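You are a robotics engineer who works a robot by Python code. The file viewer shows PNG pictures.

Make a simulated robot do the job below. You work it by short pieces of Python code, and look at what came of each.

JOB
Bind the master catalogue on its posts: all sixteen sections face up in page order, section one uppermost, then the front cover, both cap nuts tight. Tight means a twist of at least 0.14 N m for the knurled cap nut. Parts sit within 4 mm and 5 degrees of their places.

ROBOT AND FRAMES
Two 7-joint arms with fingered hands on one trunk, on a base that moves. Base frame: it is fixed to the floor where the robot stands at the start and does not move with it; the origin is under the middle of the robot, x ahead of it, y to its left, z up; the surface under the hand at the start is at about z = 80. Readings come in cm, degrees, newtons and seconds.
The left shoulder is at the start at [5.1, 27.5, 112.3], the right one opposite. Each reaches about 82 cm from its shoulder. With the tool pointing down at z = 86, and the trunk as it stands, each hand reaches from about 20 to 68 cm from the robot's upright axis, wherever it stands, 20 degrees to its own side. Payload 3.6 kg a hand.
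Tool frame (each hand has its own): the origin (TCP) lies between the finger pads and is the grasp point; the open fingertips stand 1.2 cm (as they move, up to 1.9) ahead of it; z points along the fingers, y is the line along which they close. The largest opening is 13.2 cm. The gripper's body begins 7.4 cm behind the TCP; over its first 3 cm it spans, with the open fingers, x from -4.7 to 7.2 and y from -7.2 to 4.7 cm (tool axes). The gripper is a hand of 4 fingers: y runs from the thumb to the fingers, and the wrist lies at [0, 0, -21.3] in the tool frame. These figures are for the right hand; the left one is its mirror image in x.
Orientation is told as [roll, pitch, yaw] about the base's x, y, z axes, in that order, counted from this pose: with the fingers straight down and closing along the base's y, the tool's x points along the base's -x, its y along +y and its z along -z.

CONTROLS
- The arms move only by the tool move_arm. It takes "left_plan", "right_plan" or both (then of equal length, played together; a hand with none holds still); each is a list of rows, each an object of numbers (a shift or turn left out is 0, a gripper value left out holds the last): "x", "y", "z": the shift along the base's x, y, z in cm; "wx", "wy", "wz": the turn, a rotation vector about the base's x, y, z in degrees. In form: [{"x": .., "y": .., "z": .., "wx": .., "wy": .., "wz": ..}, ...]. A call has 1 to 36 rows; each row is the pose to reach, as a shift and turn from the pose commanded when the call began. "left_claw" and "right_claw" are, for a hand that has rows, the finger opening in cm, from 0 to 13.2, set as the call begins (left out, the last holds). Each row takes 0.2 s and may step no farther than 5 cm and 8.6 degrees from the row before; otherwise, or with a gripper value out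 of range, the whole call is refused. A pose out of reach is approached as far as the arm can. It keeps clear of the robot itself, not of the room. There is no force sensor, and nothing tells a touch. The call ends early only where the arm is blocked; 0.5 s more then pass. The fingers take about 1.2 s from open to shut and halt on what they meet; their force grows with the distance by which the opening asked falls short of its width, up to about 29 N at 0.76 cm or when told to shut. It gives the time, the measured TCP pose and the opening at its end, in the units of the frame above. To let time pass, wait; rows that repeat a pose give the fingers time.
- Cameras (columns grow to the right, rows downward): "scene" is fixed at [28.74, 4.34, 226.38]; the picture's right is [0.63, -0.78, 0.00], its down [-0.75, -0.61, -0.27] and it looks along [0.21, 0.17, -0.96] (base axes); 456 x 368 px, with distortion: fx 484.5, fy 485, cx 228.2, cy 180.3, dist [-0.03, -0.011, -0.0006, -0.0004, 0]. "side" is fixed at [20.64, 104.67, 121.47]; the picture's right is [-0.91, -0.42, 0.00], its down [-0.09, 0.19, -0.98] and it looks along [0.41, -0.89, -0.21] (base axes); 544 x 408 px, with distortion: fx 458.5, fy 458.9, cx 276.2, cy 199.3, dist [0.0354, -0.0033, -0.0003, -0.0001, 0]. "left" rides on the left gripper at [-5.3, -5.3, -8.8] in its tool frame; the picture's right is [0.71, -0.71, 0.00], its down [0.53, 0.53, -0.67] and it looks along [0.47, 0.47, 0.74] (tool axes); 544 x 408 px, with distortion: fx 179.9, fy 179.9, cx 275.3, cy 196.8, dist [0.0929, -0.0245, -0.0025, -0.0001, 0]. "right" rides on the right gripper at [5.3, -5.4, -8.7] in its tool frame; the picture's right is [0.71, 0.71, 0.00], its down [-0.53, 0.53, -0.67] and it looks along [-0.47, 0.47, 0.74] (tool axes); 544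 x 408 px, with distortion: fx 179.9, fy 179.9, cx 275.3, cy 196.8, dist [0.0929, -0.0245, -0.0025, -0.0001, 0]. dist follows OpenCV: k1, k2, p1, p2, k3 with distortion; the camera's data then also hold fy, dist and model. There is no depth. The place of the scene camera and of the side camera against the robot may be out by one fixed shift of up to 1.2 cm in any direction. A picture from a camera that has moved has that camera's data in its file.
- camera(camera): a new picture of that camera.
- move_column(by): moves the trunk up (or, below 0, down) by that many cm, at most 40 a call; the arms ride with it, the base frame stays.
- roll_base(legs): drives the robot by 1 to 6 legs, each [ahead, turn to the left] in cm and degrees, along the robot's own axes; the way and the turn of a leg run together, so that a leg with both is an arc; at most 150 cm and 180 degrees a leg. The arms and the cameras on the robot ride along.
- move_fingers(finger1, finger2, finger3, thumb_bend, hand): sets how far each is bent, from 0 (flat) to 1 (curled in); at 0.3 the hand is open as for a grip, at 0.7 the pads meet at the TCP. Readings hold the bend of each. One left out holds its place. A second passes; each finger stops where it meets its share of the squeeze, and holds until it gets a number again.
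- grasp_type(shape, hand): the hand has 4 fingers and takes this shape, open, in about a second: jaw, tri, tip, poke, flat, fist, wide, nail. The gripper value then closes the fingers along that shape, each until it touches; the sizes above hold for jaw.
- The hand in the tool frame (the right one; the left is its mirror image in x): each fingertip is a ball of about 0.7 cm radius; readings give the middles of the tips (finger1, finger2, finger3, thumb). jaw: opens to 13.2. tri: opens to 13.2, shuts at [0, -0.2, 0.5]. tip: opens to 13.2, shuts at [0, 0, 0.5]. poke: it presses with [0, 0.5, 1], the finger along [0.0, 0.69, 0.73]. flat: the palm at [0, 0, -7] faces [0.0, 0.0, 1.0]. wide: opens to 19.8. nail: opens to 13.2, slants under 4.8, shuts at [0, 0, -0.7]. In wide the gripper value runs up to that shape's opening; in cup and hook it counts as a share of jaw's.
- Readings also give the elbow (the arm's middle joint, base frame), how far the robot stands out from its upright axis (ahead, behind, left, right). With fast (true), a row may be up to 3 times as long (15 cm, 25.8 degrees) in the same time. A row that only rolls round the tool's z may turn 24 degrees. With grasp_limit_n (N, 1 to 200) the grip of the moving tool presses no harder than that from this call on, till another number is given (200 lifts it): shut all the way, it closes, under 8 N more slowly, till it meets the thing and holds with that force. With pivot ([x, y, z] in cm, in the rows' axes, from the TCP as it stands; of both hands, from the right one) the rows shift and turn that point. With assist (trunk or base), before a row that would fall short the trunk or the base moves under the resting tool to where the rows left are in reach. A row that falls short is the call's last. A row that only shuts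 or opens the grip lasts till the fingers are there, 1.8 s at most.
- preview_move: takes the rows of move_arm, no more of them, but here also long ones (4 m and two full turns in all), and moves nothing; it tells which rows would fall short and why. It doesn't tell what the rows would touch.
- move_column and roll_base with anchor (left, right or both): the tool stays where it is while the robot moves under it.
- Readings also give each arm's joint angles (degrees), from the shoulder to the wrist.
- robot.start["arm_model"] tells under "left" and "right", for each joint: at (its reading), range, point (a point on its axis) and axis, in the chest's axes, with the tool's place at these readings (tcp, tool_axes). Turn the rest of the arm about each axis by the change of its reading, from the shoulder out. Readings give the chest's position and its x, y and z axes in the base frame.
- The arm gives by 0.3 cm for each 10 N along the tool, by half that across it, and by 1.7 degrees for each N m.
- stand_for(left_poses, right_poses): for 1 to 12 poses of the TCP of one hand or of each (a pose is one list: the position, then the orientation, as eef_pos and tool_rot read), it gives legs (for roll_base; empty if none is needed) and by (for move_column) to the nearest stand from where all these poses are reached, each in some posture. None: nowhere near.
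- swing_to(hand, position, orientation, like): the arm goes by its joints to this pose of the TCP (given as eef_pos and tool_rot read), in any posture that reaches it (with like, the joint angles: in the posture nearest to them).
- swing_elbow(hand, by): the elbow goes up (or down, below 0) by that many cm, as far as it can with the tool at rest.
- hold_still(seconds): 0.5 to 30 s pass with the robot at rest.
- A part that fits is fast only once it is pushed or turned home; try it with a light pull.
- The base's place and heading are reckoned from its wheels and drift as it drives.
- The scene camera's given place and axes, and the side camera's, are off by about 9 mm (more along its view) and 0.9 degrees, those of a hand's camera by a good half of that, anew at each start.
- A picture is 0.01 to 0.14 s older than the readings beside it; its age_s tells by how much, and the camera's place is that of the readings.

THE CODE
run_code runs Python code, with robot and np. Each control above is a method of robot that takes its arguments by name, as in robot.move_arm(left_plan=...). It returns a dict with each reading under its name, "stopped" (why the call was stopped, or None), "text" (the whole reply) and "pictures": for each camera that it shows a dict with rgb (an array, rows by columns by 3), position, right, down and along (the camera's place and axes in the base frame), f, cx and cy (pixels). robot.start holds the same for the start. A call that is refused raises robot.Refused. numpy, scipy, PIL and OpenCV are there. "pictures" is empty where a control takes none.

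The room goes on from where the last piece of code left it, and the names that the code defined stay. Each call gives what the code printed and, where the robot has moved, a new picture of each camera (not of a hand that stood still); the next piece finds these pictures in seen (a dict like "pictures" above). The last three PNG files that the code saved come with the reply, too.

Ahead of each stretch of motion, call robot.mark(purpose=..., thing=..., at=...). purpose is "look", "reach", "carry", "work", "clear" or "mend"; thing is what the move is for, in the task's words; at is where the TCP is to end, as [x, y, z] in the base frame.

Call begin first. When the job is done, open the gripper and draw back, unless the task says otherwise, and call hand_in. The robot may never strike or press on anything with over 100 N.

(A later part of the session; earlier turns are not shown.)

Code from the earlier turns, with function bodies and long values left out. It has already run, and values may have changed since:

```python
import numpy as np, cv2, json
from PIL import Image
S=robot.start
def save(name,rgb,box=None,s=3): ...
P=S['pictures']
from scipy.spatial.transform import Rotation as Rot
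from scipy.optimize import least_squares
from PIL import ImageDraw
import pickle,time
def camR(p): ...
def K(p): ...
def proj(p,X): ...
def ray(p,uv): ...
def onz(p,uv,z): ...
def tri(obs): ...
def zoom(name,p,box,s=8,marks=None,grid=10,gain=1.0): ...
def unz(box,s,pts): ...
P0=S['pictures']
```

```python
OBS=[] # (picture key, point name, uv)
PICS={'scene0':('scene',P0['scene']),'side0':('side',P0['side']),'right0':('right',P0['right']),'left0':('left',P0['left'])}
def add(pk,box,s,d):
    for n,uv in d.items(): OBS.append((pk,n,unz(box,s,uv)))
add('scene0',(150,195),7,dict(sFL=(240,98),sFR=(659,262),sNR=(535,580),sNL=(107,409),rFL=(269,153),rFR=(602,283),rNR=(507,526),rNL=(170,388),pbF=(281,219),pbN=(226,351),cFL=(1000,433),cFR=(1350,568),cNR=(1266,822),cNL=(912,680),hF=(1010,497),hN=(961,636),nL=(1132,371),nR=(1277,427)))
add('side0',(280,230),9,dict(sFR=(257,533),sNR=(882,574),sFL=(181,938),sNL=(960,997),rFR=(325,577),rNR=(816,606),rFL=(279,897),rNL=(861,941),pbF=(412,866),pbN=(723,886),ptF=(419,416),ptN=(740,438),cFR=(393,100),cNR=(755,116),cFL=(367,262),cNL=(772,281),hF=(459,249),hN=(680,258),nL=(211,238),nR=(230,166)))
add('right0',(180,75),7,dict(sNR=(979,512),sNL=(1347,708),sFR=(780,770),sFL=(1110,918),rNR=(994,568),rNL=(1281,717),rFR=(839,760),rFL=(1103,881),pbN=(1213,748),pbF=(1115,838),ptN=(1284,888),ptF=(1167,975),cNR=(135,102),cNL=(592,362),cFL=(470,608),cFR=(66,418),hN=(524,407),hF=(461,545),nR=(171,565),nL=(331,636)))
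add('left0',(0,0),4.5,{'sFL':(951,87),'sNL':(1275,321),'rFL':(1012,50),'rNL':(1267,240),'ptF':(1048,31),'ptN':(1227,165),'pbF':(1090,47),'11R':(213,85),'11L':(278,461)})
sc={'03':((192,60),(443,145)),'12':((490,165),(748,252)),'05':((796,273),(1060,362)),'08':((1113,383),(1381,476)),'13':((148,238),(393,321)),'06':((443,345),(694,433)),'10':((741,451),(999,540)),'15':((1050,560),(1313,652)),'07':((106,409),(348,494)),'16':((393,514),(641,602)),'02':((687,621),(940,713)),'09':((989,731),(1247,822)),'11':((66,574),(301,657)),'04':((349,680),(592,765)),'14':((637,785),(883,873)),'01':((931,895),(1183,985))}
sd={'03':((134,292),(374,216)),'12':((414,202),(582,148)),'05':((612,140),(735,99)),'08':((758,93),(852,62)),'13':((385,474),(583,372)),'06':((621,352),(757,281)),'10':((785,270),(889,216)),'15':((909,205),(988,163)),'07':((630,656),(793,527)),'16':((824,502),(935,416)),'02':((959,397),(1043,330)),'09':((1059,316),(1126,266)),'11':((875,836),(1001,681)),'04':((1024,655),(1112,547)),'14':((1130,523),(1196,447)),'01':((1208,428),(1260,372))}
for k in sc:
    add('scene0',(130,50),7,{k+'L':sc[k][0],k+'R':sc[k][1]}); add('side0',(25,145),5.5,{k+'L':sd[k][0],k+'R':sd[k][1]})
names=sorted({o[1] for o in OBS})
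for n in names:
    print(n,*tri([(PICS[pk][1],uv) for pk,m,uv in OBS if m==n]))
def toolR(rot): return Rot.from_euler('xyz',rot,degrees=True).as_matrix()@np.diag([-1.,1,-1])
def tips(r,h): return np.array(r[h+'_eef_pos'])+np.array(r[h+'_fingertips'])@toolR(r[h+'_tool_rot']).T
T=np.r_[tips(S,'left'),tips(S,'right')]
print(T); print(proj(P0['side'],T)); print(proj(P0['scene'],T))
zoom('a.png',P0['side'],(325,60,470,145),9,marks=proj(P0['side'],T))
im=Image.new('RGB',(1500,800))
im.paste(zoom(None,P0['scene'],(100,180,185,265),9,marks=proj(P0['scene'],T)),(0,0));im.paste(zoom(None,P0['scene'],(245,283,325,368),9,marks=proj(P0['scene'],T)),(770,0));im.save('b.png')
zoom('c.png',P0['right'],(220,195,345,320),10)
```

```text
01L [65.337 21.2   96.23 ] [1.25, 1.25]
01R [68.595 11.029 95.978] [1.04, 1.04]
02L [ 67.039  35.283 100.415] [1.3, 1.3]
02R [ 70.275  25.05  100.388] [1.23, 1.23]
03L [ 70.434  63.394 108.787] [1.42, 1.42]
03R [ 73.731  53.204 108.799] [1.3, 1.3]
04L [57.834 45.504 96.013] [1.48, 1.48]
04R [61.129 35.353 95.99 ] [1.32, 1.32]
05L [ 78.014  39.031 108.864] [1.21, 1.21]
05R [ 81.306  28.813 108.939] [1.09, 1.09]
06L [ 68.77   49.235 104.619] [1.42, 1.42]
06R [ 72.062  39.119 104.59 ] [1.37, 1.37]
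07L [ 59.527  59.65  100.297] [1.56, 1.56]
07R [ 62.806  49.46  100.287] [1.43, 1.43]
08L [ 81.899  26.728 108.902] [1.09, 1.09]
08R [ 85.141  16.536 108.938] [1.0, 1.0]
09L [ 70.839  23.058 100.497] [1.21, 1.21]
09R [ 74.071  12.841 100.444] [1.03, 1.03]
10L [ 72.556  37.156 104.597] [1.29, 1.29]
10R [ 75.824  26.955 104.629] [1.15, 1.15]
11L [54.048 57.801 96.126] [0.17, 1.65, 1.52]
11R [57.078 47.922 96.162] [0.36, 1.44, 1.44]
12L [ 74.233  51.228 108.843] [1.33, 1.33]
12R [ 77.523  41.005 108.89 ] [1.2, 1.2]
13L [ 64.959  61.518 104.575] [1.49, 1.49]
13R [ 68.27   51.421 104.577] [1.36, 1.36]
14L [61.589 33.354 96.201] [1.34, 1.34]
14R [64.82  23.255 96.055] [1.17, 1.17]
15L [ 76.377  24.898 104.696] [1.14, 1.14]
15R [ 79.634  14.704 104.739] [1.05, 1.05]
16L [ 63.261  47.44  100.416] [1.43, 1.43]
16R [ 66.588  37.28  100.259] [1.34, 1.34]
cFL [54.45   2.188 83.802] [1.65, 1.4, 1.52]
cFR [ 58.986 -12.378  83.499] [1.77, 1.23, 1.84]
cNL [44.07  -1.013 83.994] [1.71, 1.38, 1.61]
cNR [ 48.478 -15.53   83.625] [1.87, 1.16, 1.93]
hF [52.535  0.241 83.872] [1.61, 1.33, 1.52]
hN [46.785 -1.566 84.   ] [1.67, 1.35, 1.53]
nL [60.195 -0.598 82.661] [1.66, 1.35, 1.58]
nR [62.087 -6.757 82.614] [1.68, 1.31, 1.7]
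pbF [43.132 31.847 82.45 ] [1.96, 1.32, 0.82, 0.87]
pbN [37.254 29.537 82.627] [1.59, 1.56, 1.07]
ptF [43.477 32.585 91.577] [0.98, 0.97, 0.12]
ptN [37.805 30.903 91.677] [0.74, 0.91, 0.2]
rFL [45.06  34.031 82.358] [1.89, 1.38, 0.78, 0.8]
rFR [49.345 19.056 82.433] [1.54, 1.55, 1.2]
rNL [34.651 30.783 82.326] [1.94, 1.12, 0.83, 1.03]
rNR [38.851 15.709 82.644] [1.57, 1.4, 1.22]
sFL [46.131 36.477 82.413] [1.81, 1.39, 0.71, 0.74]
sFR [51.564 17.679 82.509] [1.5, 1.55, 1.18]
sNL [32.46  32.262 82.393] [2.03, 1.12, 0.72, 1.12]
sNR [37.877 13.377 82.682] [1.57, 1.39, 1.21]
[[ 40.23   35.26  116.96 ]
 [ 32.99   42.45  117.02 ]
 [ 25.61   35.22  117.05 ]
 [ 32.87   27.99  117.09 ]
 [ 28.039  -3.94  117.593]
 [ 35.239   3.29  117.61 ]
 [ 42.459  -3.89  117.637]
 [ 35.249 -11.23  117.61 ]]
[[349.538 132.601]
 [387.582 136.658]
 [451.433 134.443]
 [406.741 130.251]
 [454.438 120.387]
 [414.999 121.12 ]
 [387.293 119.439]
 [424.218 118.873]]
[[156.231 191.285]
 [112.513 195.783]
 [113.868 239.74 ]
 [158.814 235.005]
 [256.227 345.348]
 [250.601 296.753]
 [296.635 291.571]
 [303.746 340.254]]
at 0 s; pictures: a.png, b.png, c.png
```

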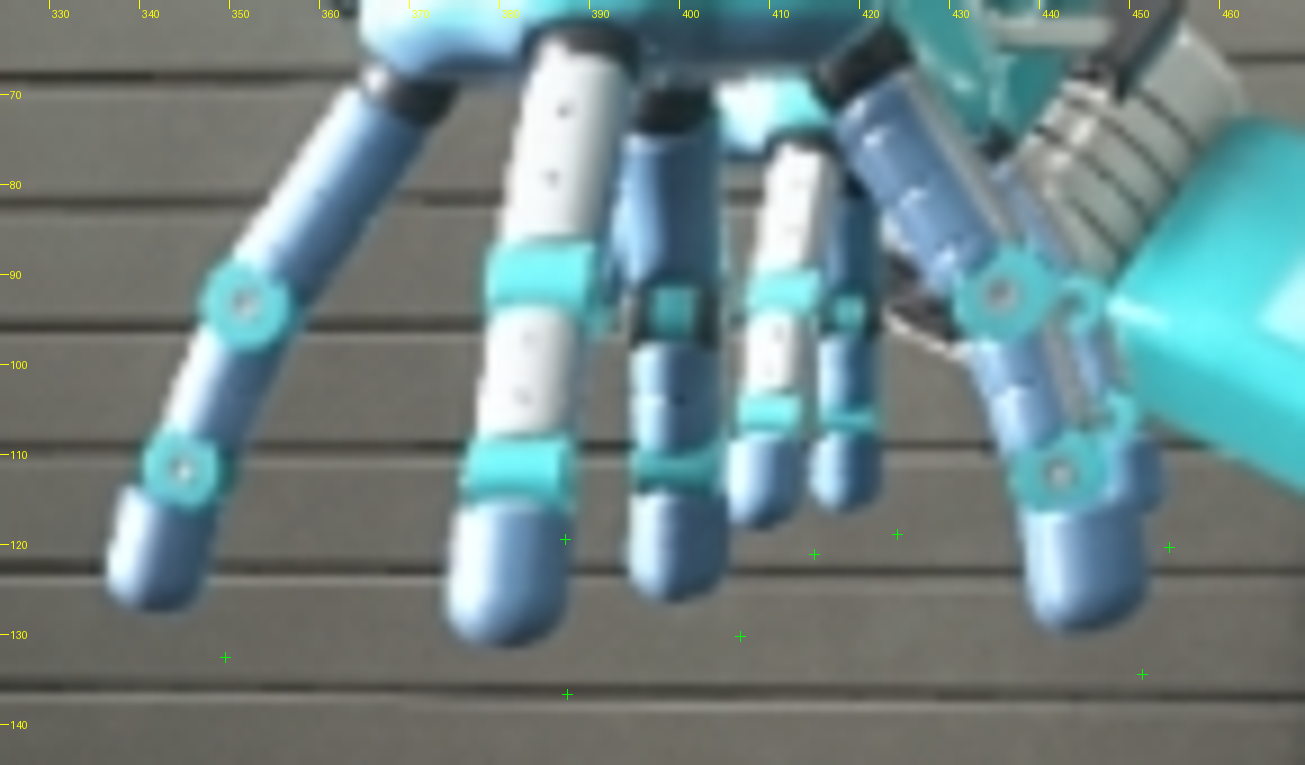

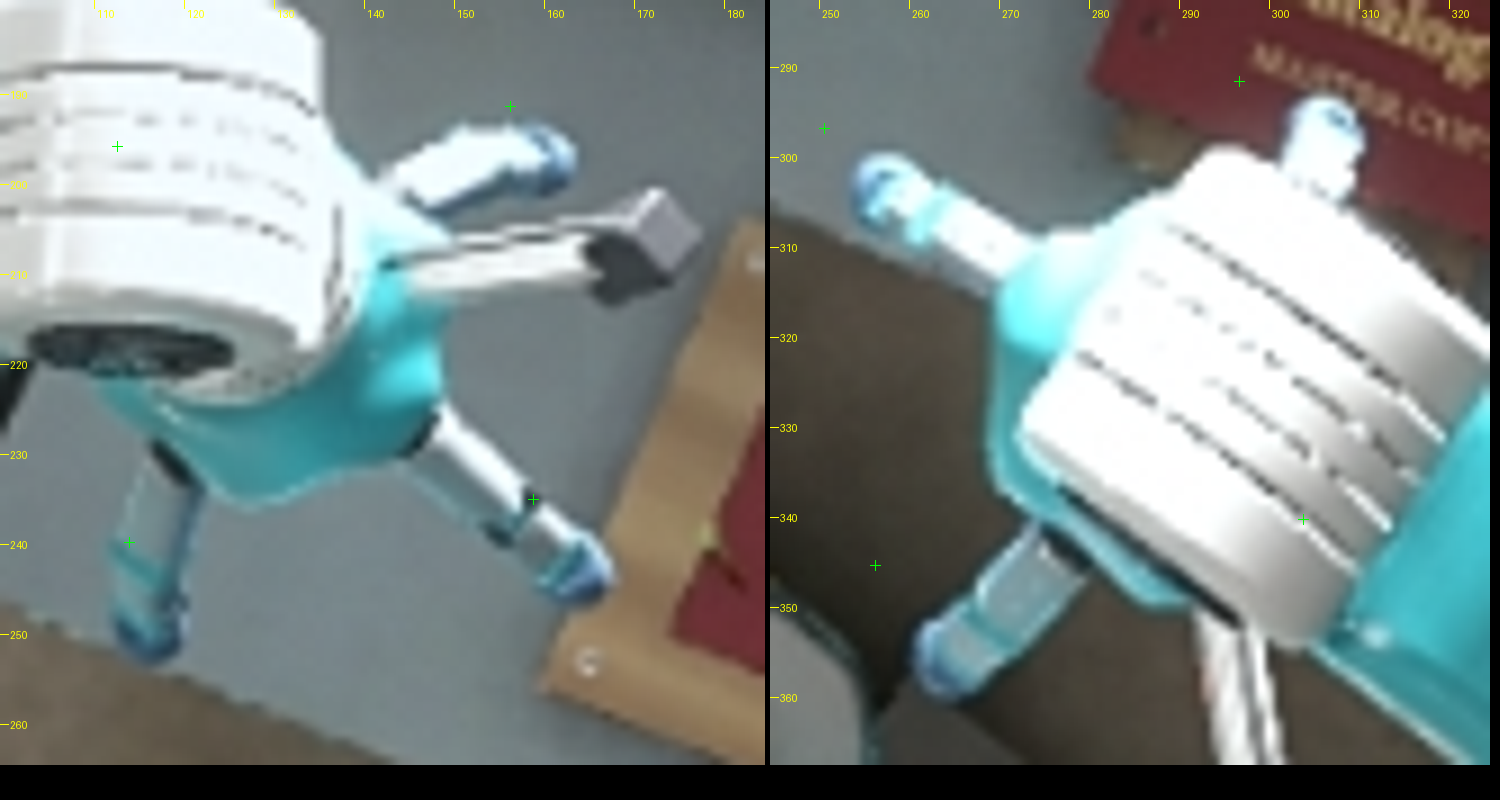

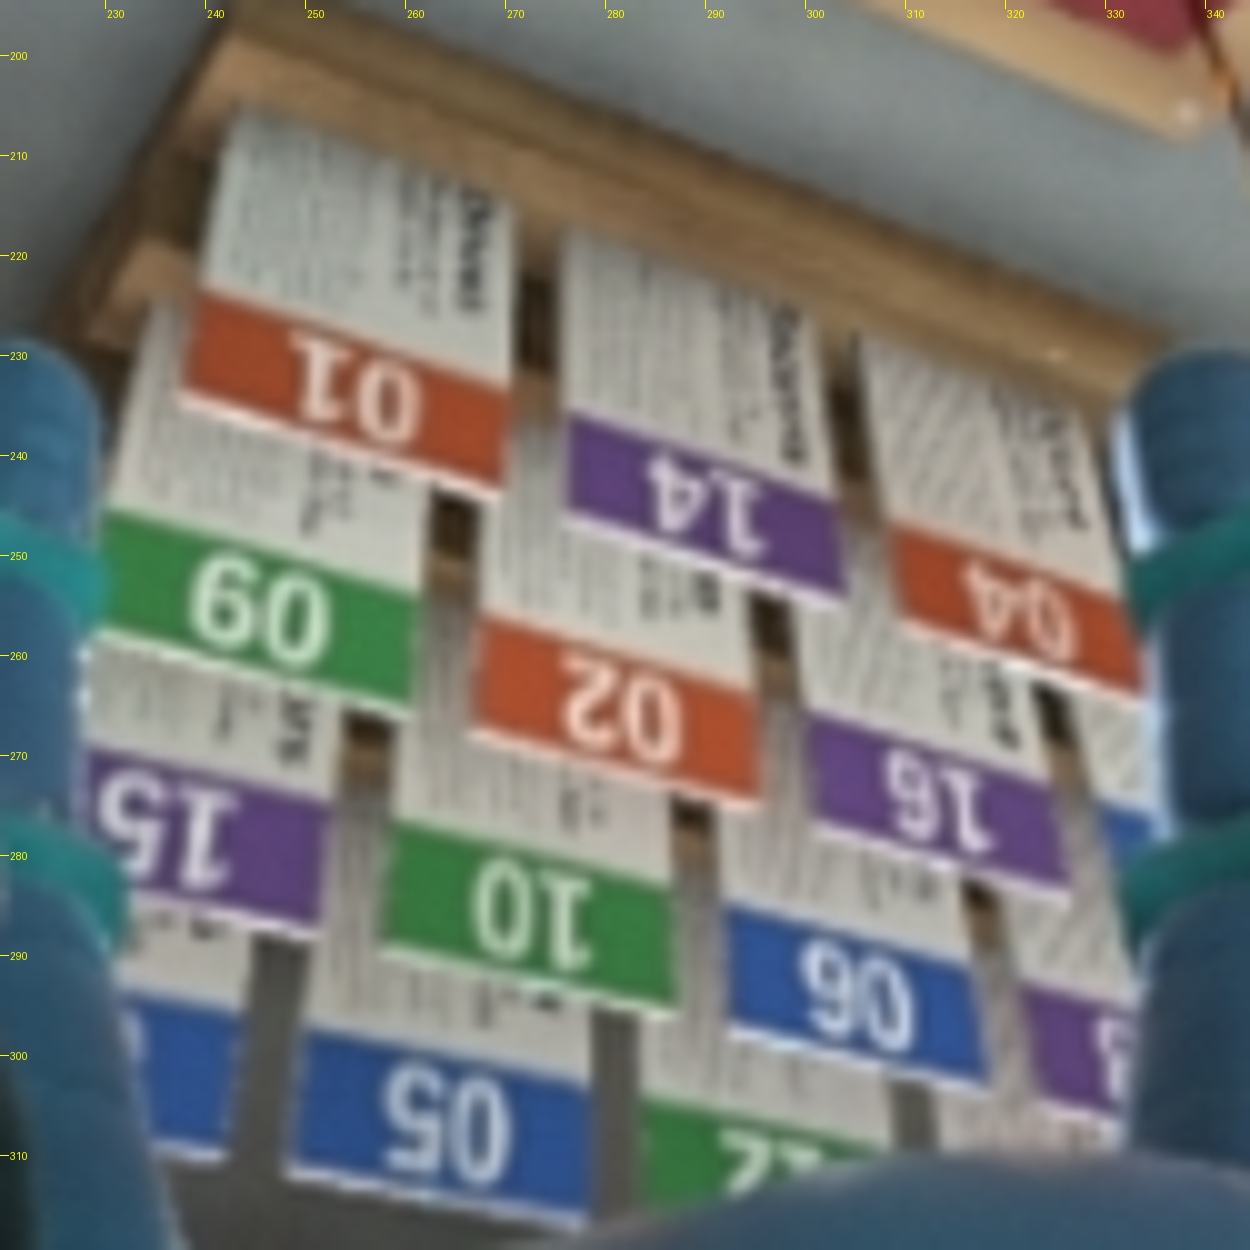

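```python
add('right0',(220,195),10,{'01R':(181,393),'01L':(502,488),'14R':(566,510),'14L':(846,596),'04R':(902,618),'09L':(412,708),'02R':(472,727),'02L':(760,797),'16R':(812,822),'16L':(1069,888),'15L':(320,928),'10R':(384,942),'10L':(678,1007),'06R':(729,1023),'06L':(990,1081),'05R':(289,1166),'05L':(591,1215)})
KNOWN=[] # (pic key, xyz, uv, sigma)
for i,uv in {0:(160,570),1:(506,602),2:(1086,587),3:(678,563),5:(762,499),7:(846,486),4:(1133,487)}.items(): KNOWN.append(('side0',T[i],unz((325,60),9,uv),0.8))
for i,uv in {0:(545,160),3:(580,575),2:(150,632)}.items(): KNOWN.append(('scene0',T[i],unz((100,180),9,uv),0.8))
for i,uv in {5:(115,187),6:(555,130),4:(180,662)}.items(): KNOWN.append(('scene0',T[i],unz((245,283),9,uv),0.8))
CAMS=['scene','side','right','left']
def corr(p,c,d):
    # d: shift (3) and rotvec (3, deg) in the camera's own axes
    R=camR(p); q=dict(p); q['position']=np.array(p['position'])+d[:3]@R
    R2=Rot.from_rotvec(d[3:],degrees=True).as_matrix().T@R
    q['right'],q['down'],q['along']=R2; return q
CAL={c:np.zeros(6) for c in CAMS}
def C(p,c): return corr(p,c,CAL[c])
rows=[['11','04','14','01'],['07','16','02','09'],['13','06','10','15'],['03','12','05','08']]
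def BA(verbose=True):
    names=sorted({o[1] for o in OBS}); idx={n:i for i,n in enumerate(names)}
    X0=np.array([tri([(C(PICS[pk][1],PICS[pk][0]),uv) for pk,m,uv in OBS if m==n])[0] for n in names])
    by={}
    for pk,n,uv in OBS: by.setdefault(pk,[]).append((idx[n],uv))
    def res(x):
        cal={c:x[6*i:6*i+6] for i,c in enumerate(CAMS)}; X=x[24:].reshape(-1,3); r=[]
        for c in CAMS: r+=[cal[c]/(np.array([.6,.6,.9,.6,.6,.6]) if c in('scene','side') else np.array([.3,.3,.4,.35,.35,.35]))]
        for pk,l in by.items():
            c,p=PICS[pk]; q=corr(p,c,cal[c]); r.append(((proj(q,X[[a for a,b in l]])-np.array([b for a,b in l]))/.4).ravel())
        for pk,Y,uv,sg in KNOWN:
            c,p=PICS[pk]; r.append((proj(corr(p,c,cal[c]),Y)[0]-uv)/sg)
        for g in [['sFL','sFR','sNL','sNR'],['rFL','rFR','rNL','rNR','pbF','pbN'],['ptF','ptN'],['cFL','cFR','cNL','cNR','hF','hN'],['nL','nR']]+[[k+s for k in r_ for s in 'LR'] for r_ in rows]:
            z=X[[idx[n] for n in g],2]; r.append((z-z.mean())/.04)
        for a,b in(('ptF','pbF'),('ptN','pbN')): r.append((X[idx[a],:2]-X[idx[b],:2])/.03)
        return np.concatenate(r)
    s=least_squares(res,np.r_[np.concatenate([CAL[c] for c in CAMS]),X0.ravel()],loss='soft_l1')
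    for i,c in enumerate(CAMS): CAL[c]=s.x[6*i:6*i+6]
    print('rms',np.sqrt(np.mean(s.fun**2)),CAL)
    return {n:s.x[24:].reshape(-1,3)[i] for n,i in idx.items()}
W=BA()
for n in W: print(n,W[n])
def ang(a,b): d=W[b]-W[a]; return np.degrees(np.arctan2(d[1],d[0])),np.linalg.norm(d)
for a,b in [('sNL','sFL'),('sNR','sFR'),('sNR','sNL'),('sFR','sFL'),('rNL','rFL'),('rNR','rNL'),('pbN','pbF'),('hN','hF'),('cNL','cFL'),('cNR','cNL'),('01R','11L'),('08R','03L'),('11L','03L'),('01R','01L'),('13R','13L')]: print(a,b,ang(a,b))
```

```text
rms 0.5520934975352378 {'scene': array([-0.184,  0.4  ,  2.719,  0.795, -0.408,  1.319]), 'side': array([ 0.613,  1.321,  0.243, -0.026,  0.34 , -0.012]), 'right': array([-0.367,  0.009, -0.12 ,  0.07 , -0.141, -0.062]), 'left': array([ 0.314,  0.348,  0.066, -0.13 , -0.   ,  0.127])}
01L [64.601 22.499 95.49 ]
01R [67.553 12.58  95.474]
02L [66.561 36.169 99.678]
02R [69.562 26.132 99.682]
03L [ 70.688  63.556 108.052]
03R [ 73.669  53.461 108.049]
04L [57.542 46.592 95.48 ]
04R [60.547 36.618 95.473]
05L [ 77.609  39.463 108.055]
05R [ 80.644  29.395 108.072]
06L [ 68.603  49.781 103.873]
06R [ 71.658  39.822 103.869]
07L [59.554 60.313 99.678]
07R [62.578 50.238 99.669]
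08L [ 81.179  27.337 108.055]
08R [ 84.178  17.294 108.055]
09L [70.099 24.138 99.692]
09R [73.074 14.075 99.68 ]
10L [ 72.083  37.854 103.86 ]
10R [ 75.09   27.804 103.864]
11L [54.049 58.662 95.499]
11R [56.921 48.725 95.484]
12L [ 74.148  51.519 108.062]
12R [ 77.157  41.408 108.063]
13L [ 65.095  61.91  103.869]
13R [ 68.117  51.917 103.863]
14L [61.073 34.527 95.494]
14R [64.033 24.602 95.473]
15L [ 75.63   25.753 103.875]
15R [ 78.665  15.69  103.874]
16L [63.061 48.182 99.69 ]
16R [66.117 38.21  99.667]
cFL [54.193  3.174 82.997]
cFR [ 58.392 -11.343  82.996]
cNL [43.837  0.139 82.998]
cNR [ 47.974 -14.356  82.997]
hF [52.274  1.248 83.004]
hN [46.558 -0.483 83.006]
nL [59.822  0.309 81.995]
nR [61.591 -5.841 82.003]
pbF [43.057 32.752 81.578]
pbN [37.354 31.006 81.583]
ptF [43.062 32.755 90.809]
ptN [37.366 31.006 90.801]
rFL [45.018 34.894 81.561]
rFR [49.298 20.216 81.562]
rNL [34.508 31.779 81.555]
rNR [38.769 17.111 81.567]
sFL [46.099 37.342 81.618]
sFR [51.509 18.765 81.622]
sNL [32.326 33.335 81.614]
sNR [37.778 14.788 81.612]
sNL sFL (np.float64(16.221474682385455), np.float64(14.34390587274798))
sNR sFR (np.float64(16.153501737630968), np.float64(14.295251071486591))
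sNR sNL (np.float64(106.3797039980374), np.float64(19.33217170288841))
sFR sFL (np.float64(106.23545093063339), np.float64(19.349057941290674))
rNL rFL (np.float64(16.509458206937452), np.float64(10.962268900784812))
rNR rNL (np.float64(106.19904785843863), np.float64(15.273835782939537))
pbN pbF (np.float64(17.02259851787843), np.float64(5.963718672286779))
hN hF (np.float64(16.849877984935432), np.float64(5.972265092370872))
cNL cFL (np.float64(16.334399612197277), np.float64(10.790780575936804))
cNR cNL (np.float64(105.92644731234134), np.float64(15.073790775572041))
01R 11L (np.float64(106.33212724475611), np.float64(48.020018062595234))
08R 03L (np.float64(106.25648717946777), np.float64(48.188002877595636))
11L 03L (np.float64(16.390252951202992), np.float64(21.41018730648595))
01R 01L (np.float64(106.57089940270394), np.float64(10.348851006154268))
13R 13L (np.float64(106.82704353449665), np.float64(10.440373122870934))
at 0 s; pictures: none, as the robot has not moved
```

```python
TH=np.radians(16.3)
B=np.array([[np.cos(TH),-np.sin(TH),0],[np.sin(TH),np.cos(TH),0],[0,0,1]]) # bench->base
def b2w(p): return np.array(p,float)@B.T
def w2b(p): return np.array(p,float)@B
for n in W: print(n,w2b(W[n]),end=' | ')
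print()
sc0=C(P0['scene'],'scene'); sd0=C(P0['side'],'side'); r0=C(P0['right'],'right'); l0=C(P0['left'],'left')
print('edge',w2b(onz(sc0,unz((150,195),7,[(0,505),(700,790)]),80)), w2b(onz(sd0,unz((280,230),9,[(925,30),(1165,780)]),80)))
zoom('a.png',P0['scene'],(0,0,456,368),3,grid=20,gain=1.3)
zoom('b.png',P0['side'],(0,0,544,408),2.7,grid=20,gain=1.3)
zoom('c.png',P0['left'],(0,0,544,408),2.7,grid=20,gain=1.3)
def rpy(R): return Rot.from_matrix(R@np.diag([-1.,1,-1])).as_euler('xyz',degrees=True)
print(robot.stand_for(right_poses=[list(b2w([85.8,36,112]))+[0,0,-28.7],list(b2w([85.8,-1.6,112]))+[0,0,-28.7],list(b2w([68.5,36,94]))+[0,0,-28.7]]))
```

```text
01L [68.319  3.463 95.49 ] | 01R [68.368 -6.886 95.474] | 02L [74.037 16.034 99.678] | 02R [74.1    5.558 99.682] | 03L [ 85.685  41.161 108.052] | 03R [ 85.712  30.636 108.049] | 04L [68.306 28.569 95.48 ] | 04R [68.391 18.152 95.473] | 05L [ 85.565  16.095 108.055] | 05R [ 85.653   5.579 108.072] | 06L [ 79.818  28.525 103.873] | 06R [ 79.955  18.109 103.869] | 07L [74.088 41.174 99.678] | 07R [74.163 30.655 99.669] | 08L [ 85.589   3.454 108.055] | 08R [ 85.648  -7.027 108.055] | 09L [74.056  3.494 99.692] | 09R [74.087 -7.    99.68 ] | 10L [ 79.81   16.101 103.86 ] | 10R [ 79.875   5.611 103.864] | 11L [68.341 41.134 95.499] | 11R [68.309 30.791 95.484] | 12L [ 85.627  28.637 108.062] | 12R [ 85.677  18.089 108.063] | 13L [ 79.855  41.152 103.869] | 13R [ 79.951  30.712 103.863] | 14L [68.308 15.998 95.494] | 14R [68.364  5.641 95.473] | 15L [ 79.818   3.491 103.875] | 15R [ 79.907  -7.019 103.874] | 16L [74.049 28.546 99.69 ] | 16R [74.184 18.118 99.667] | cFL [ 52.905 -12.163  82.997] | cFR [ 52.861 -27.276  82.996] | cNL [ 42.115 -12.17   82.998] | cNR [ 42.016 -27.243  82.997] | hF [ 50.523 -13.474  83.004] |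 hN [ 44.551 -13.531  83.006] | nL [ 57.505 -16.493  81.995] | nR [ 57.476 -22.893  82.003] | pbF [50.518 19.351 81.578] | pbN [44.555 19.276 81.583] | ptF [50.524 19.352 90.809] | ptN [44.566 19.272 90.801] | rFL [53.002 20.856 81.561] | rFR [52.99   5.567 81.562] | rNL [42.04  20.816 81.555] | rNR [42.013  5.543 81.567] | sFL [54.727 22.903 81.618] | sFR [54.705  3.554 81.622] | sNL [40.383 22.922 81.614] | sNR [40.41   3.59  81.612] | 
edge [[35.134 25.81  80.   ]
 [35.079 -5.762 80.   ]] [[ 35.151 -48.135  80.   ]
 [ 34.879   9.938  80.   ]]
{'stopped': None, 'text': 'legs: [[0.0, 33.7], [27.04, 0.0], [0.0, 56.3]]\nby: 10.0', 'legs': [[0.0, 33.7], [27.04, 0.0], [0.0, 56.3]], 'by': 10.0, 'pictures': {}}
at 0 s; pictures: scene, side, a.png, b.png, c.png
```

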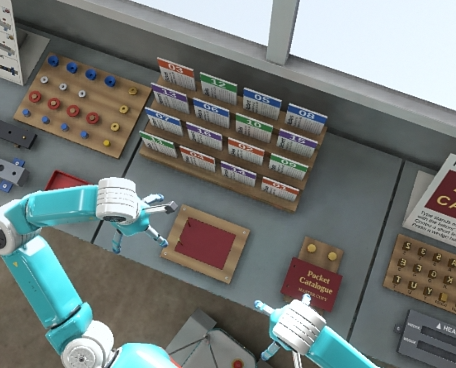

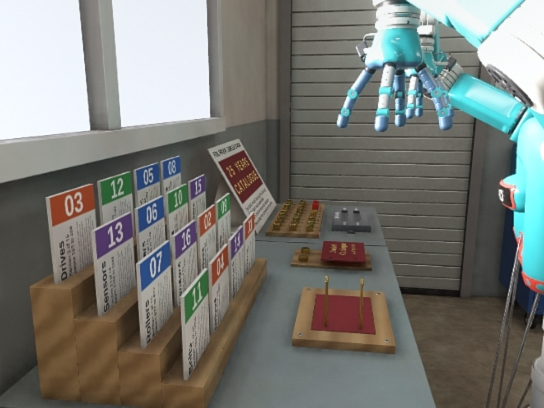

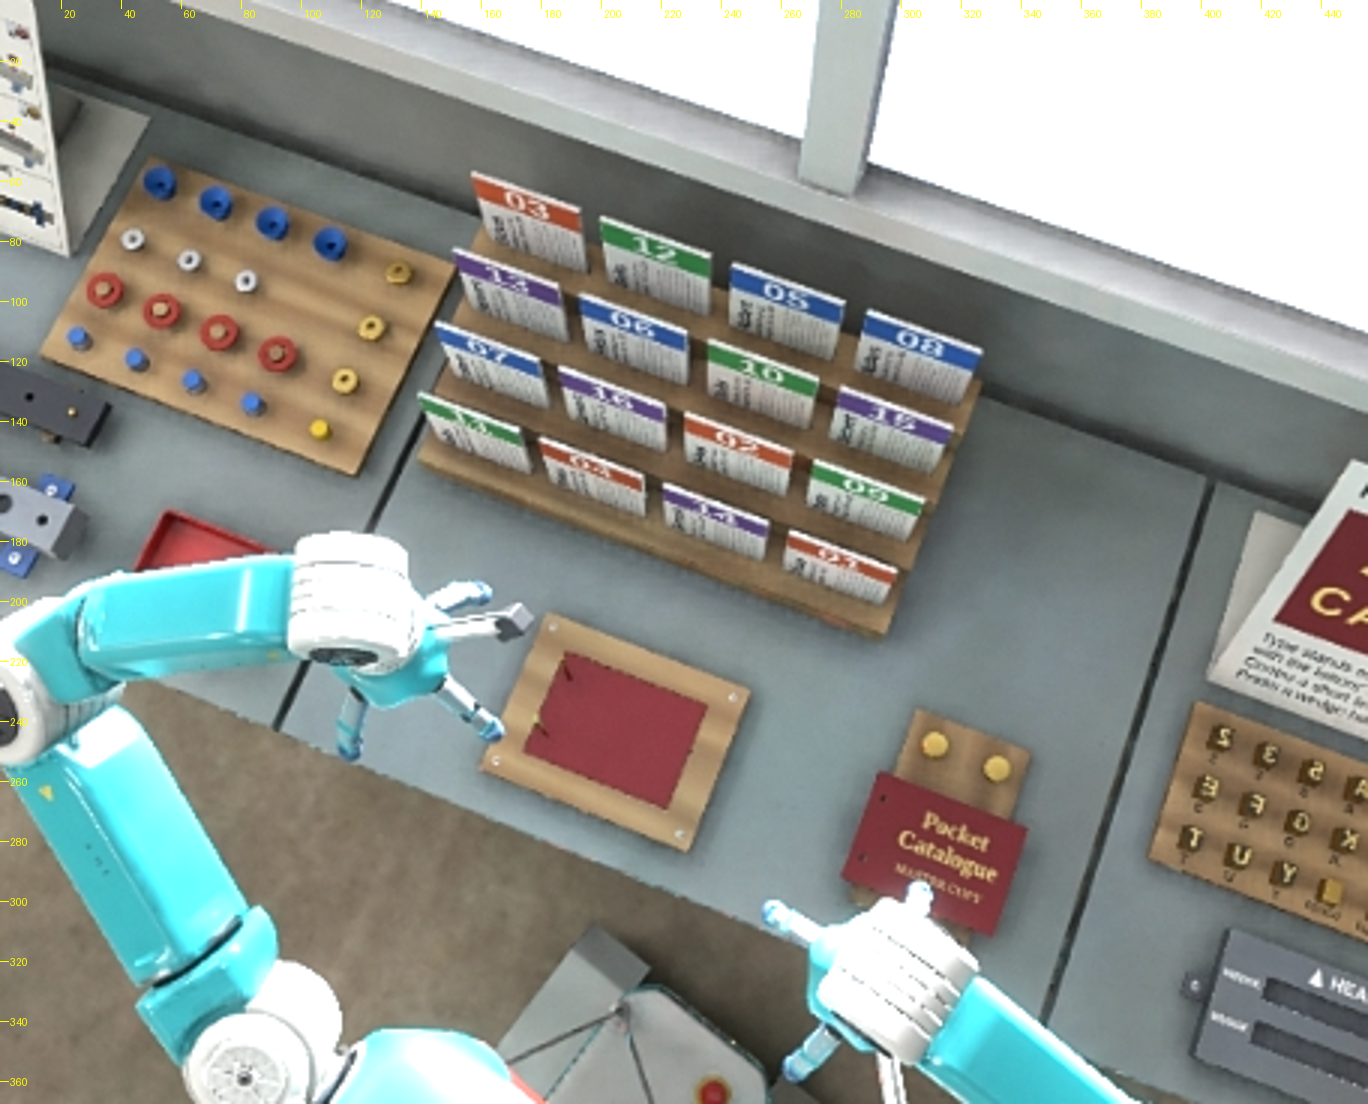

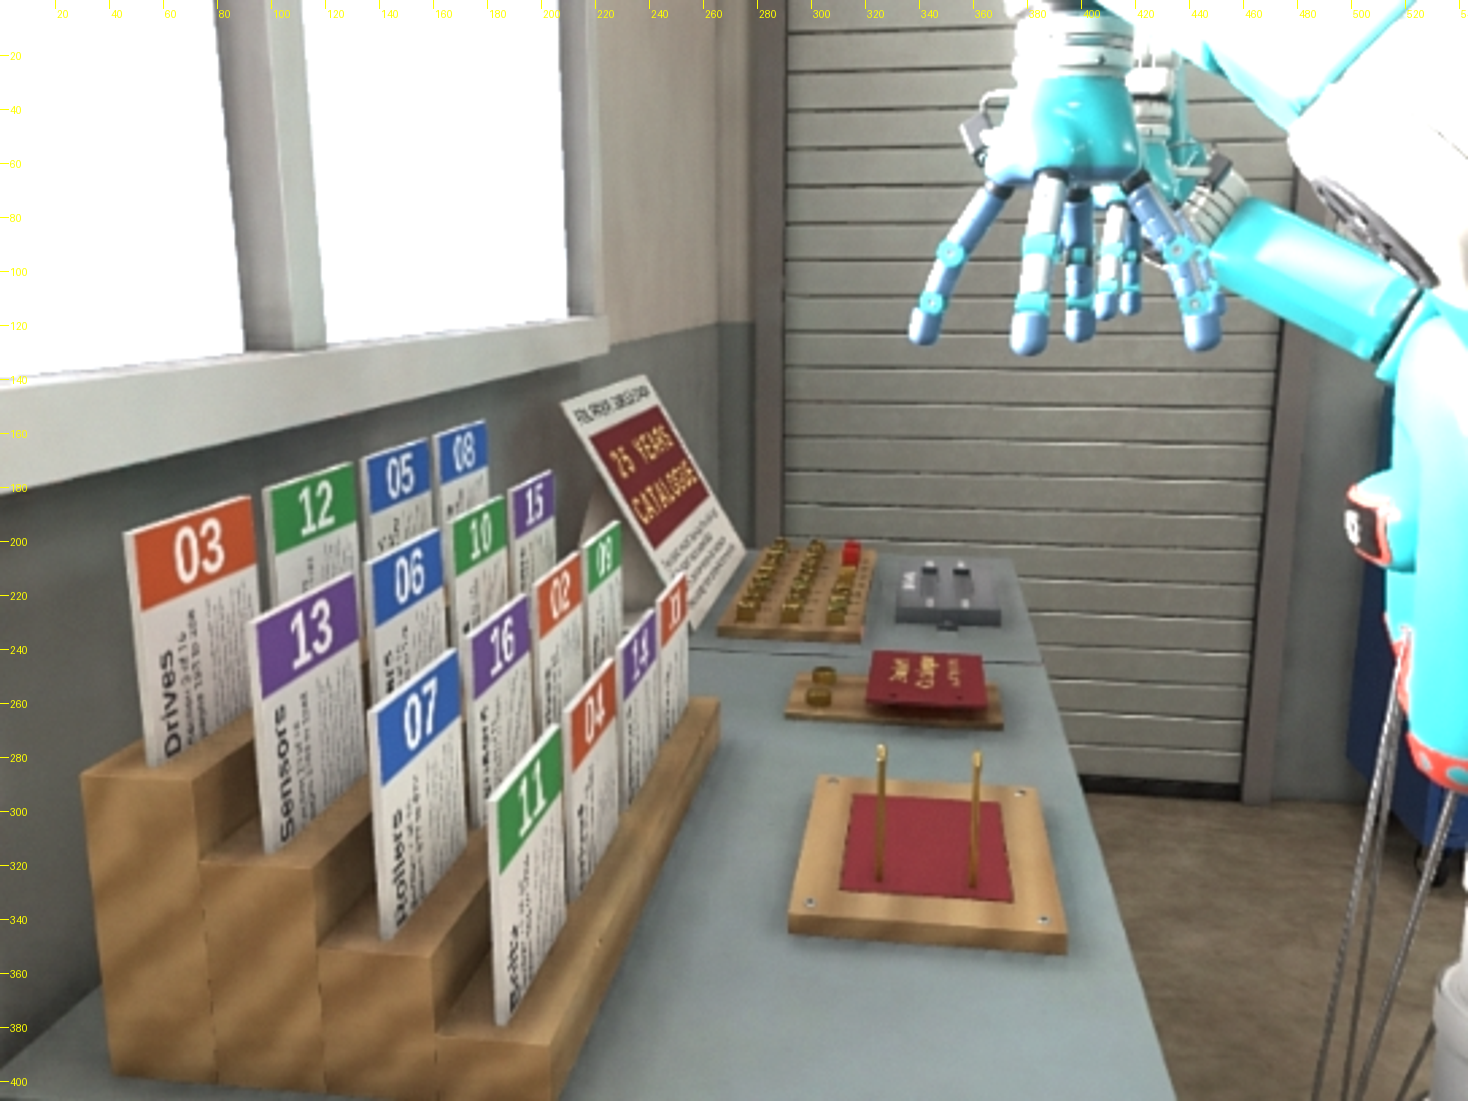

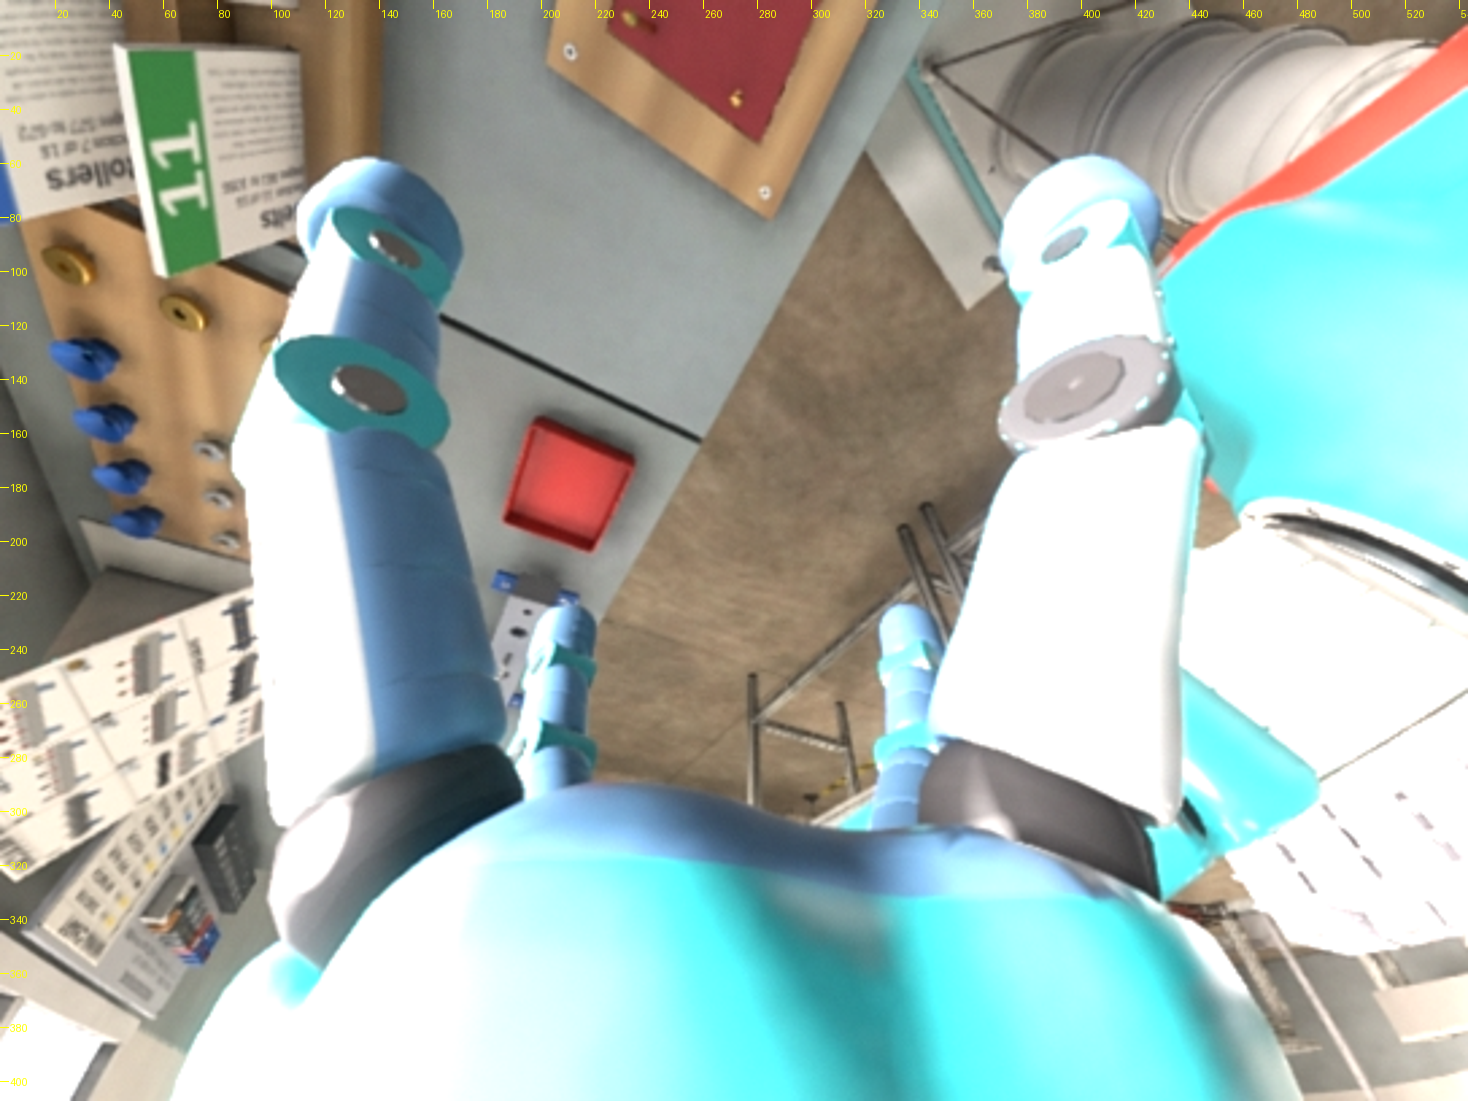

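```python
zoom('a.png',P0['right'],(120,0,544,200),3.4,grid=20,gain=1.4)
zoom('b.png',P0['left'],(220,160,420,320),6,grid=20,gain=1.3)
print('tubes',w2b(onz(r0,[(337,118),(350,125),(203,38),(240,53)],0)))
print('ladder',w2b(onz(l0,[(335,195),(343,188),(278,250),(311,260)],0)))
for z in (5,15,25): print('base corner',z,onz(sc0,np.array([(600,930),(650,965),(500,1060),(622,1010),(715,1095)])/3,z)[:,:2].round(1).tolist())
print('sill',w2b(tri([(sc0,(853/3,195/3)),(sd0,(326/2.7,346/2.7))])[0]),w2b(tri([(sc0,(800/3,178/3)),(sd0,(285/2.7,350/2.7))])[0]))
for z in (114,116,118): print(z,w2b(onz(sc0,[(100,18),(400,125)],z)),w2b(onz(sd0,[(0,142),(225,117)],z)))
print('wall',w2b(onz(sc0,[(20,20),(400,159)],80)))
```

```text
tubes [[ 44.258  38.804   0.   ]
 [ 43.647  49.716   0.   ]
 [ 48.362 -48.024   0.   ]
 [ 44.397 -29.629   0.   ]]
ladder [[ -58.019   89.764    0.   ]
 [ -58.551   79.93     0.   ]
 [ -57.482  197.52     0.   ]
 [-109.058  197.327    0.   ]]
base corner 5 [[24.4, 20.5], [25.1, 11.7], [1.6, 20.5], [17.7, 11.0], [16.7, -6.5]]
base corner 15 [[24.7, 19.8], [25.2, 11.4], [2.9, 19.8], [18.2, 10.8], [17.3, -6.0]]
base corner 25 [[24.9, 19.1], [25.4, 11.1], [4.1, 19.1], [18.7, 10.5], [17.9, -5.5]]
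sill [ 92.084   7.623 115.013] [ 92.393  12.487 114.845]
114 [[ 88.349  57.91  114.   ]
 [ 87.377 -24.172 114.   ]] [[100.287  30.226 114.   ]
 [ 98.392 -99.532 114.   ]]
116 [[ 87.267  56.788 116.   ]
 [ 86.313 -23.797 116.   ]] [[ 83.408  51.243 116.   ]
 [ 82.131 -36.16  116.   ]]
118 [[ 86.186  55.666 118.   ]
 [ 85.25  -23.422 118.   ]] [[ 66.529  72.26  118.   ]
 [ 65.871  27.213 118.   ]]
wall [[ 96.1   103.083  80.   ]
 [ 94.328 -33.676  80.   ]]
at 0 s; pictures: a.png, b.png
```

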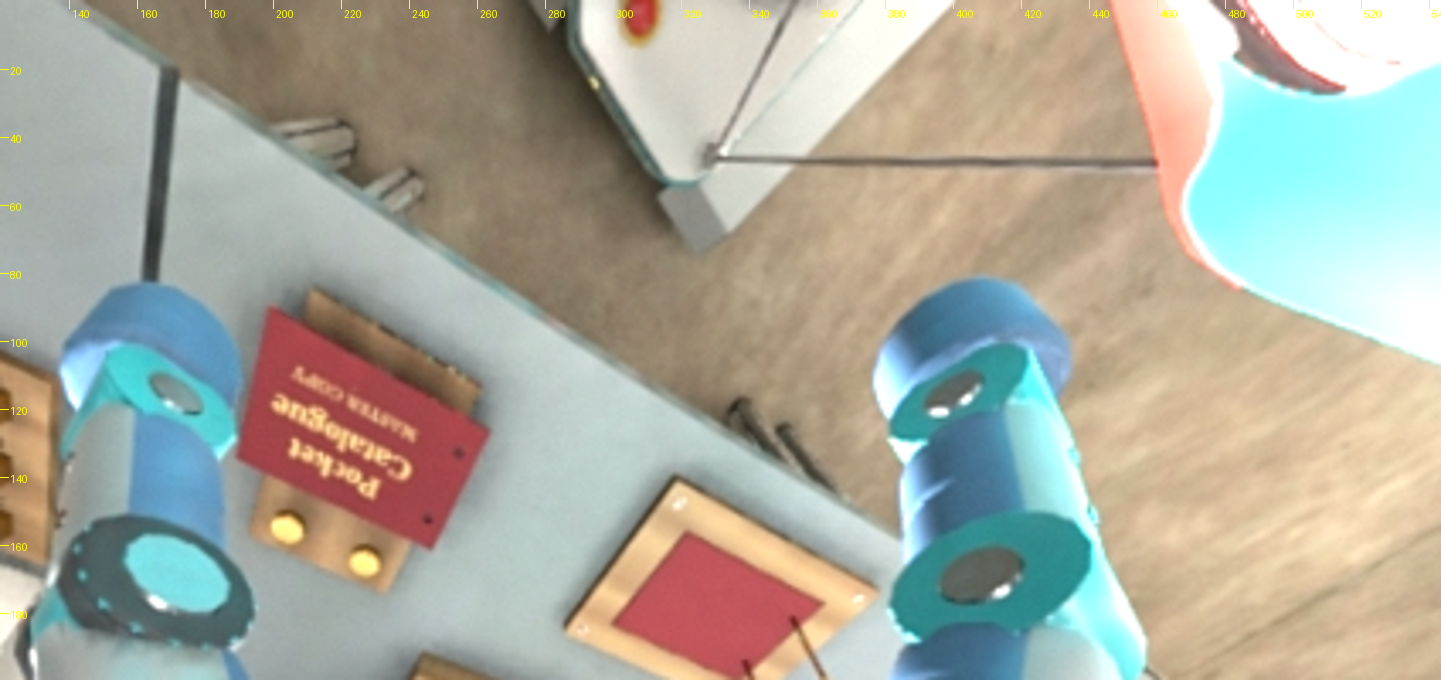

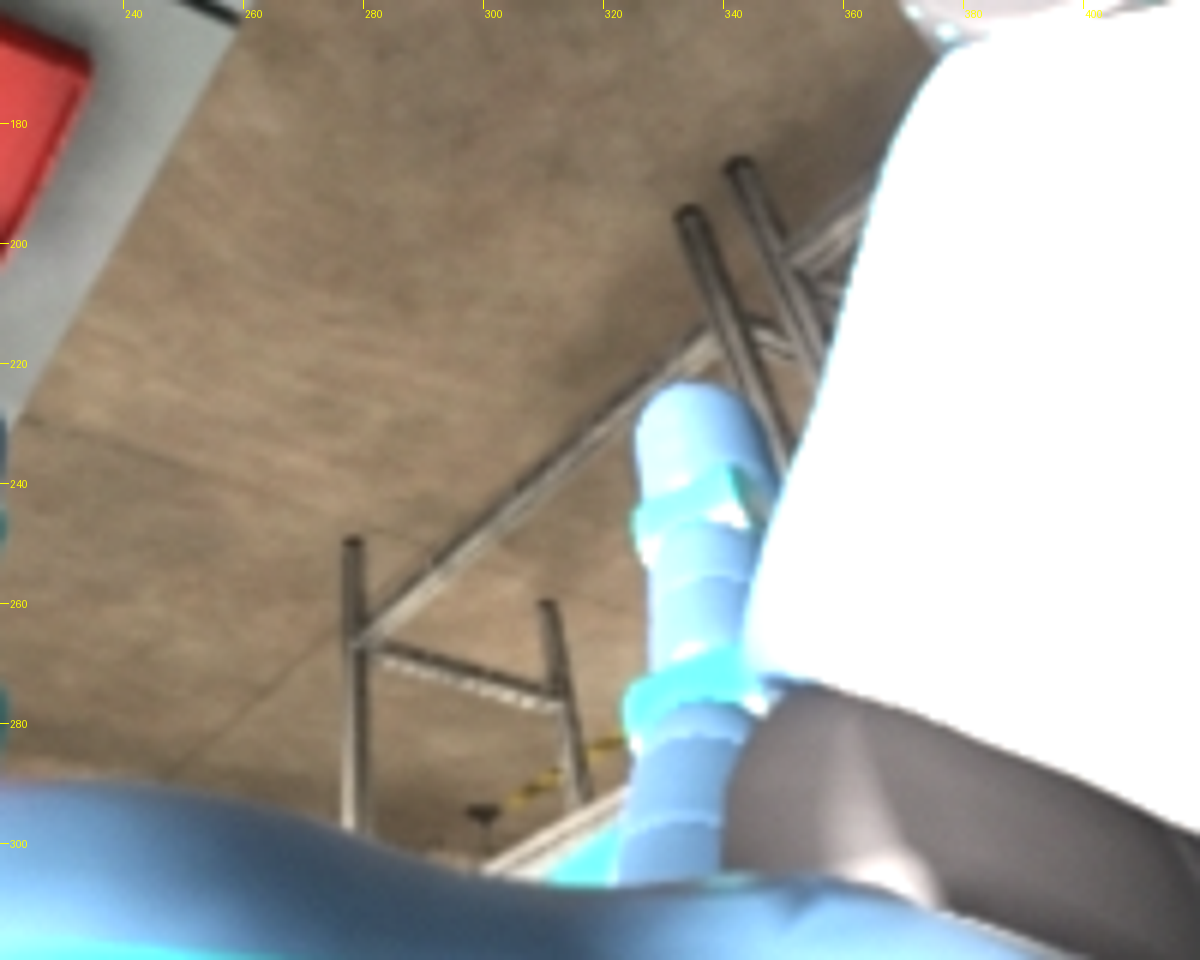

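```python
AM=S['arm_model']
def rotm(a,t):
    x,y,z=a;c=np.cos(t);s=np.sin(t);Cc=1-c
    return np.array([[c+x*x*Cc,x*y*Cc-z*s,x*z*Cc+y*s],[y*x*Cc+z*s,c+y*y*Cc,y*z*Cc-x*s],[z*x*Cc-y*s,z*y*Cc+x*s,c+z*z*Cc]])
for h in AM:
    m=AM[h]; m['A']=np.array(m['axis'])/np.linalg.norm(m['axis'],axis=1,keepdims=True); m['P']=np.array(m['point']); m['q0']=np.array(m['at']); m['lo'],m['hi']=np.array(m['range']).T
def fk(q,h='right'):
    m=AM[h];R=np.eye(3);t=np.zeros(3);As=[];Ps=[]
    for i in range(7):
        As.append(R@m['A'][i]);Ps.append(R@m['P'][i]+t)
        Ri=rotm(m['A'][i],np.radians(q[i]-m['q0'][i])); t=t+R@(m['P'][i]-Ri@m['P'][i]); R=R@Ri
    return R@np.array(m['tcp'])+t,R@np.array(m['tool_axes']).T,np.array(As),np.array(Ps)
def ik(p,R,q,h='right',it=60,k=0.5):
    m=AM[h];q=np.array(q,float);mid=(m['lo']+m['hi'])/2;hw=(m['hi']-m['lo'])/2
    for i in range(it):
        p1,R1,A,Pp=fk(q,h); e=np.r_[p-p1,20*Rot.from_matrix(R@R1.T).as_rotvec()]
        J=np.r_[np.cross(A,p1-Pp).T,20*A.T]
        Ji=J.T@np.linalg.inv(J@J.T+1.0*np.eye(6)); x=(q-mid)/hw
        g=-k*x**7*(i<it-8); dq=Ji@e+(np.eye(7)-np.linalg.pinv(J)@J)@g*0.3
        dq*=min(1,0.3/max(1e-9,abs(dq).max())); q=np.clip(q+np.degrees(dq),m['lo'],m['hi'])
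    p1,R1,A,Pp=fk(q,h); e=np.r_[p-p1,20*Rot.from_matrix(R@R1.T).as_rotvec()]
    return q,np.linalg.norm(e),np.minimum(q-m['lo'],m['hi']-q).min(),Pp[3]
p,R,A,Pp=fk(AM['right']['q0']); print(Pp, np.linalg.norm(Pp[3]-Pp[1]),np.linalg.norm(p-21.3*R[:,2]-Pp[3]),p-21.3*R[:,2])
def Rx(a): return rotm([1,0,0],np.radians(a))
def Ry(a): return rotm([0,1,0],np.radians(a))
def Rz(a): return rotm([0,0,1],np.radians(a))
# plate frame: X = page-top direction, Y = towards spine, Z = face normal.  placed: identity in bench frame
RRACK=np.array([[0,1,0],[0,0,-1],[-1,0,0]],float).T
def G(alpha): # tool axes in plate frame
    z=np.array([0,1.,0]);n=np.array([0,0,1.]);t=np.cross(z,n) # camera dir n=(x-y)/sqrt2 ; t=(x+y)/sqrt2
    x=(n+t)/2**.5;y=(t-n)/2**.5
    return Rz(-alpha)@np.array([x,y,z]).T
print(np.linalg.det(G(0)),np.linalg.det(RRACK),G(30)[:,2])
CH0=np.array(S['chest axes']).T
def chest(u0,v0,phi,dz): return np.array([u0,v0,0])+Rz(phi)@np.array([1.2,0,109.76+dz]),Rz(phi)@CH0
def poses(al):
    L={}
    L['place_lo']=([47.5,7.3,85.5],Rx(-10)@G(al)); L['place_hi']=([47.5,7.3,95],Rx(-10)@G(al))
    for n,p in dict(r1L=(68.6,35.9,94),r1R=(68.6,-1.7,94),r4L=(85.9,35.9,112),r4R=(85.9,-1.7,112)).items(): L[n]=(p,RRACK@G(al))
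    return L
rng=np.random.default_rng(0)
def evalstand(u0,v0,phi,dz,al,verb=False):
    c,Rc=chest(u0,v0,phi,dz);out=[];q=AM['right']['q0']
    for n,(p,R) in poses(al).items():
        best=None
        for qs in ([60,30,-30,70,90,-60,0],[60,30,-30,70,-90,60,0],[60,30,0,70,0,0,0]):
            r=ik(Rc.T@(np.array(p)-c),Rc.T@R,qs,it=35)
            sc_=r[2] if r[1]<.2 else -r[1]
            if best is None or sc_>best[0]: best=(sc_,r)
        out.append(best[0])
        if verb: print(n,round(best[0],1),best[1][0].round(0),(Rc@best[1][3]+c).round(0))
    return np.array(out)
t=time.time()
for al in (0,30):
  for phi in (40,60):
    for v0 in (10,20,30):
      for dz in (5,15):
        print(al,phi,v0,dz,evalstand(10,v0,phi,dz,al).round(0))
print(time.time()-t)
```

```text
[[  1.9  -21.46   0.15]
 [  3.74 -27.43   2.84]
 [ 11.95 -28.89   7.1 ]
 [ 30.96 -29.63  18.21]
 [ 33.19 -21.74  23.33]
 [ 32.47  -3.92  31.42]
 [ 32.74  -3.91  25.93]] 31.336963796768824 28.95575878394141 [32.471 -3.915 31.434]
0.9999999999999999 1.0 [0.5   0.866 0.   ]
0 40 10 5 [16.  1. 23. 31. -9.  8.]
0 40 10 15 [35. 17. 31. 34. -7. 17.]
0 40 20 5 [22.  8. 24. 26. -5.  7.]
0 40 20 15 [29. 23. 30. 34. -3. 17.]
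0 40 30 5 [20. 20. 24. 22. -1.  5.]
0 40 30 15 [24. 20. 30. 30. 16. 16.]
0 60 10 5 [12. -1. 24. 17. -2.  5.]
0 60 10 15 [28. 12. 32. 22. -1. 18.]
0 60 20 5 [14. 12. 26. 12.  8.  0.]
0 60 20 15 [24. 14. 33. 19. 16. 13.]
0 60 30 5 [10.  9. 27.  9.  7. -0.]
0 60 30 15 [21. 11. 30. 16. 18. 10.]
30 40 10 5 [  8. -10.  43.  33.  -4.  17.]
30 40 10 15 [29.  9. 51. 37. -3. 26.]
30 40 20 5 [12. -4. 43. 35.  9. 11.]
30 40 20 15 [26. 13. 51. 39. 32. 22.]
30 40 30 5 [13.  8. 36. 26. 22. -1.]
30 40 30 15 [21. 14. 41. 31. 30. 13.]
30 60 10 5 [ 9. -5. 39. 23. 25. 13.]
30 60 10 15 [26. 10. 44. 26. 34. 23.]
30 60 20 5 [16.  2. 27. 18. 25.  6.]
30 60 20 15 [21. 17. 32. 20. 36. 16.]
30 60 30 5 [ 4. -0. 22. 12. 30. -1.]
30 60 30 15 [10.  4. 27. 16. 39.  9.]
6.913429498672485
at 0 s; pictures: none, as the robot has not moved
```

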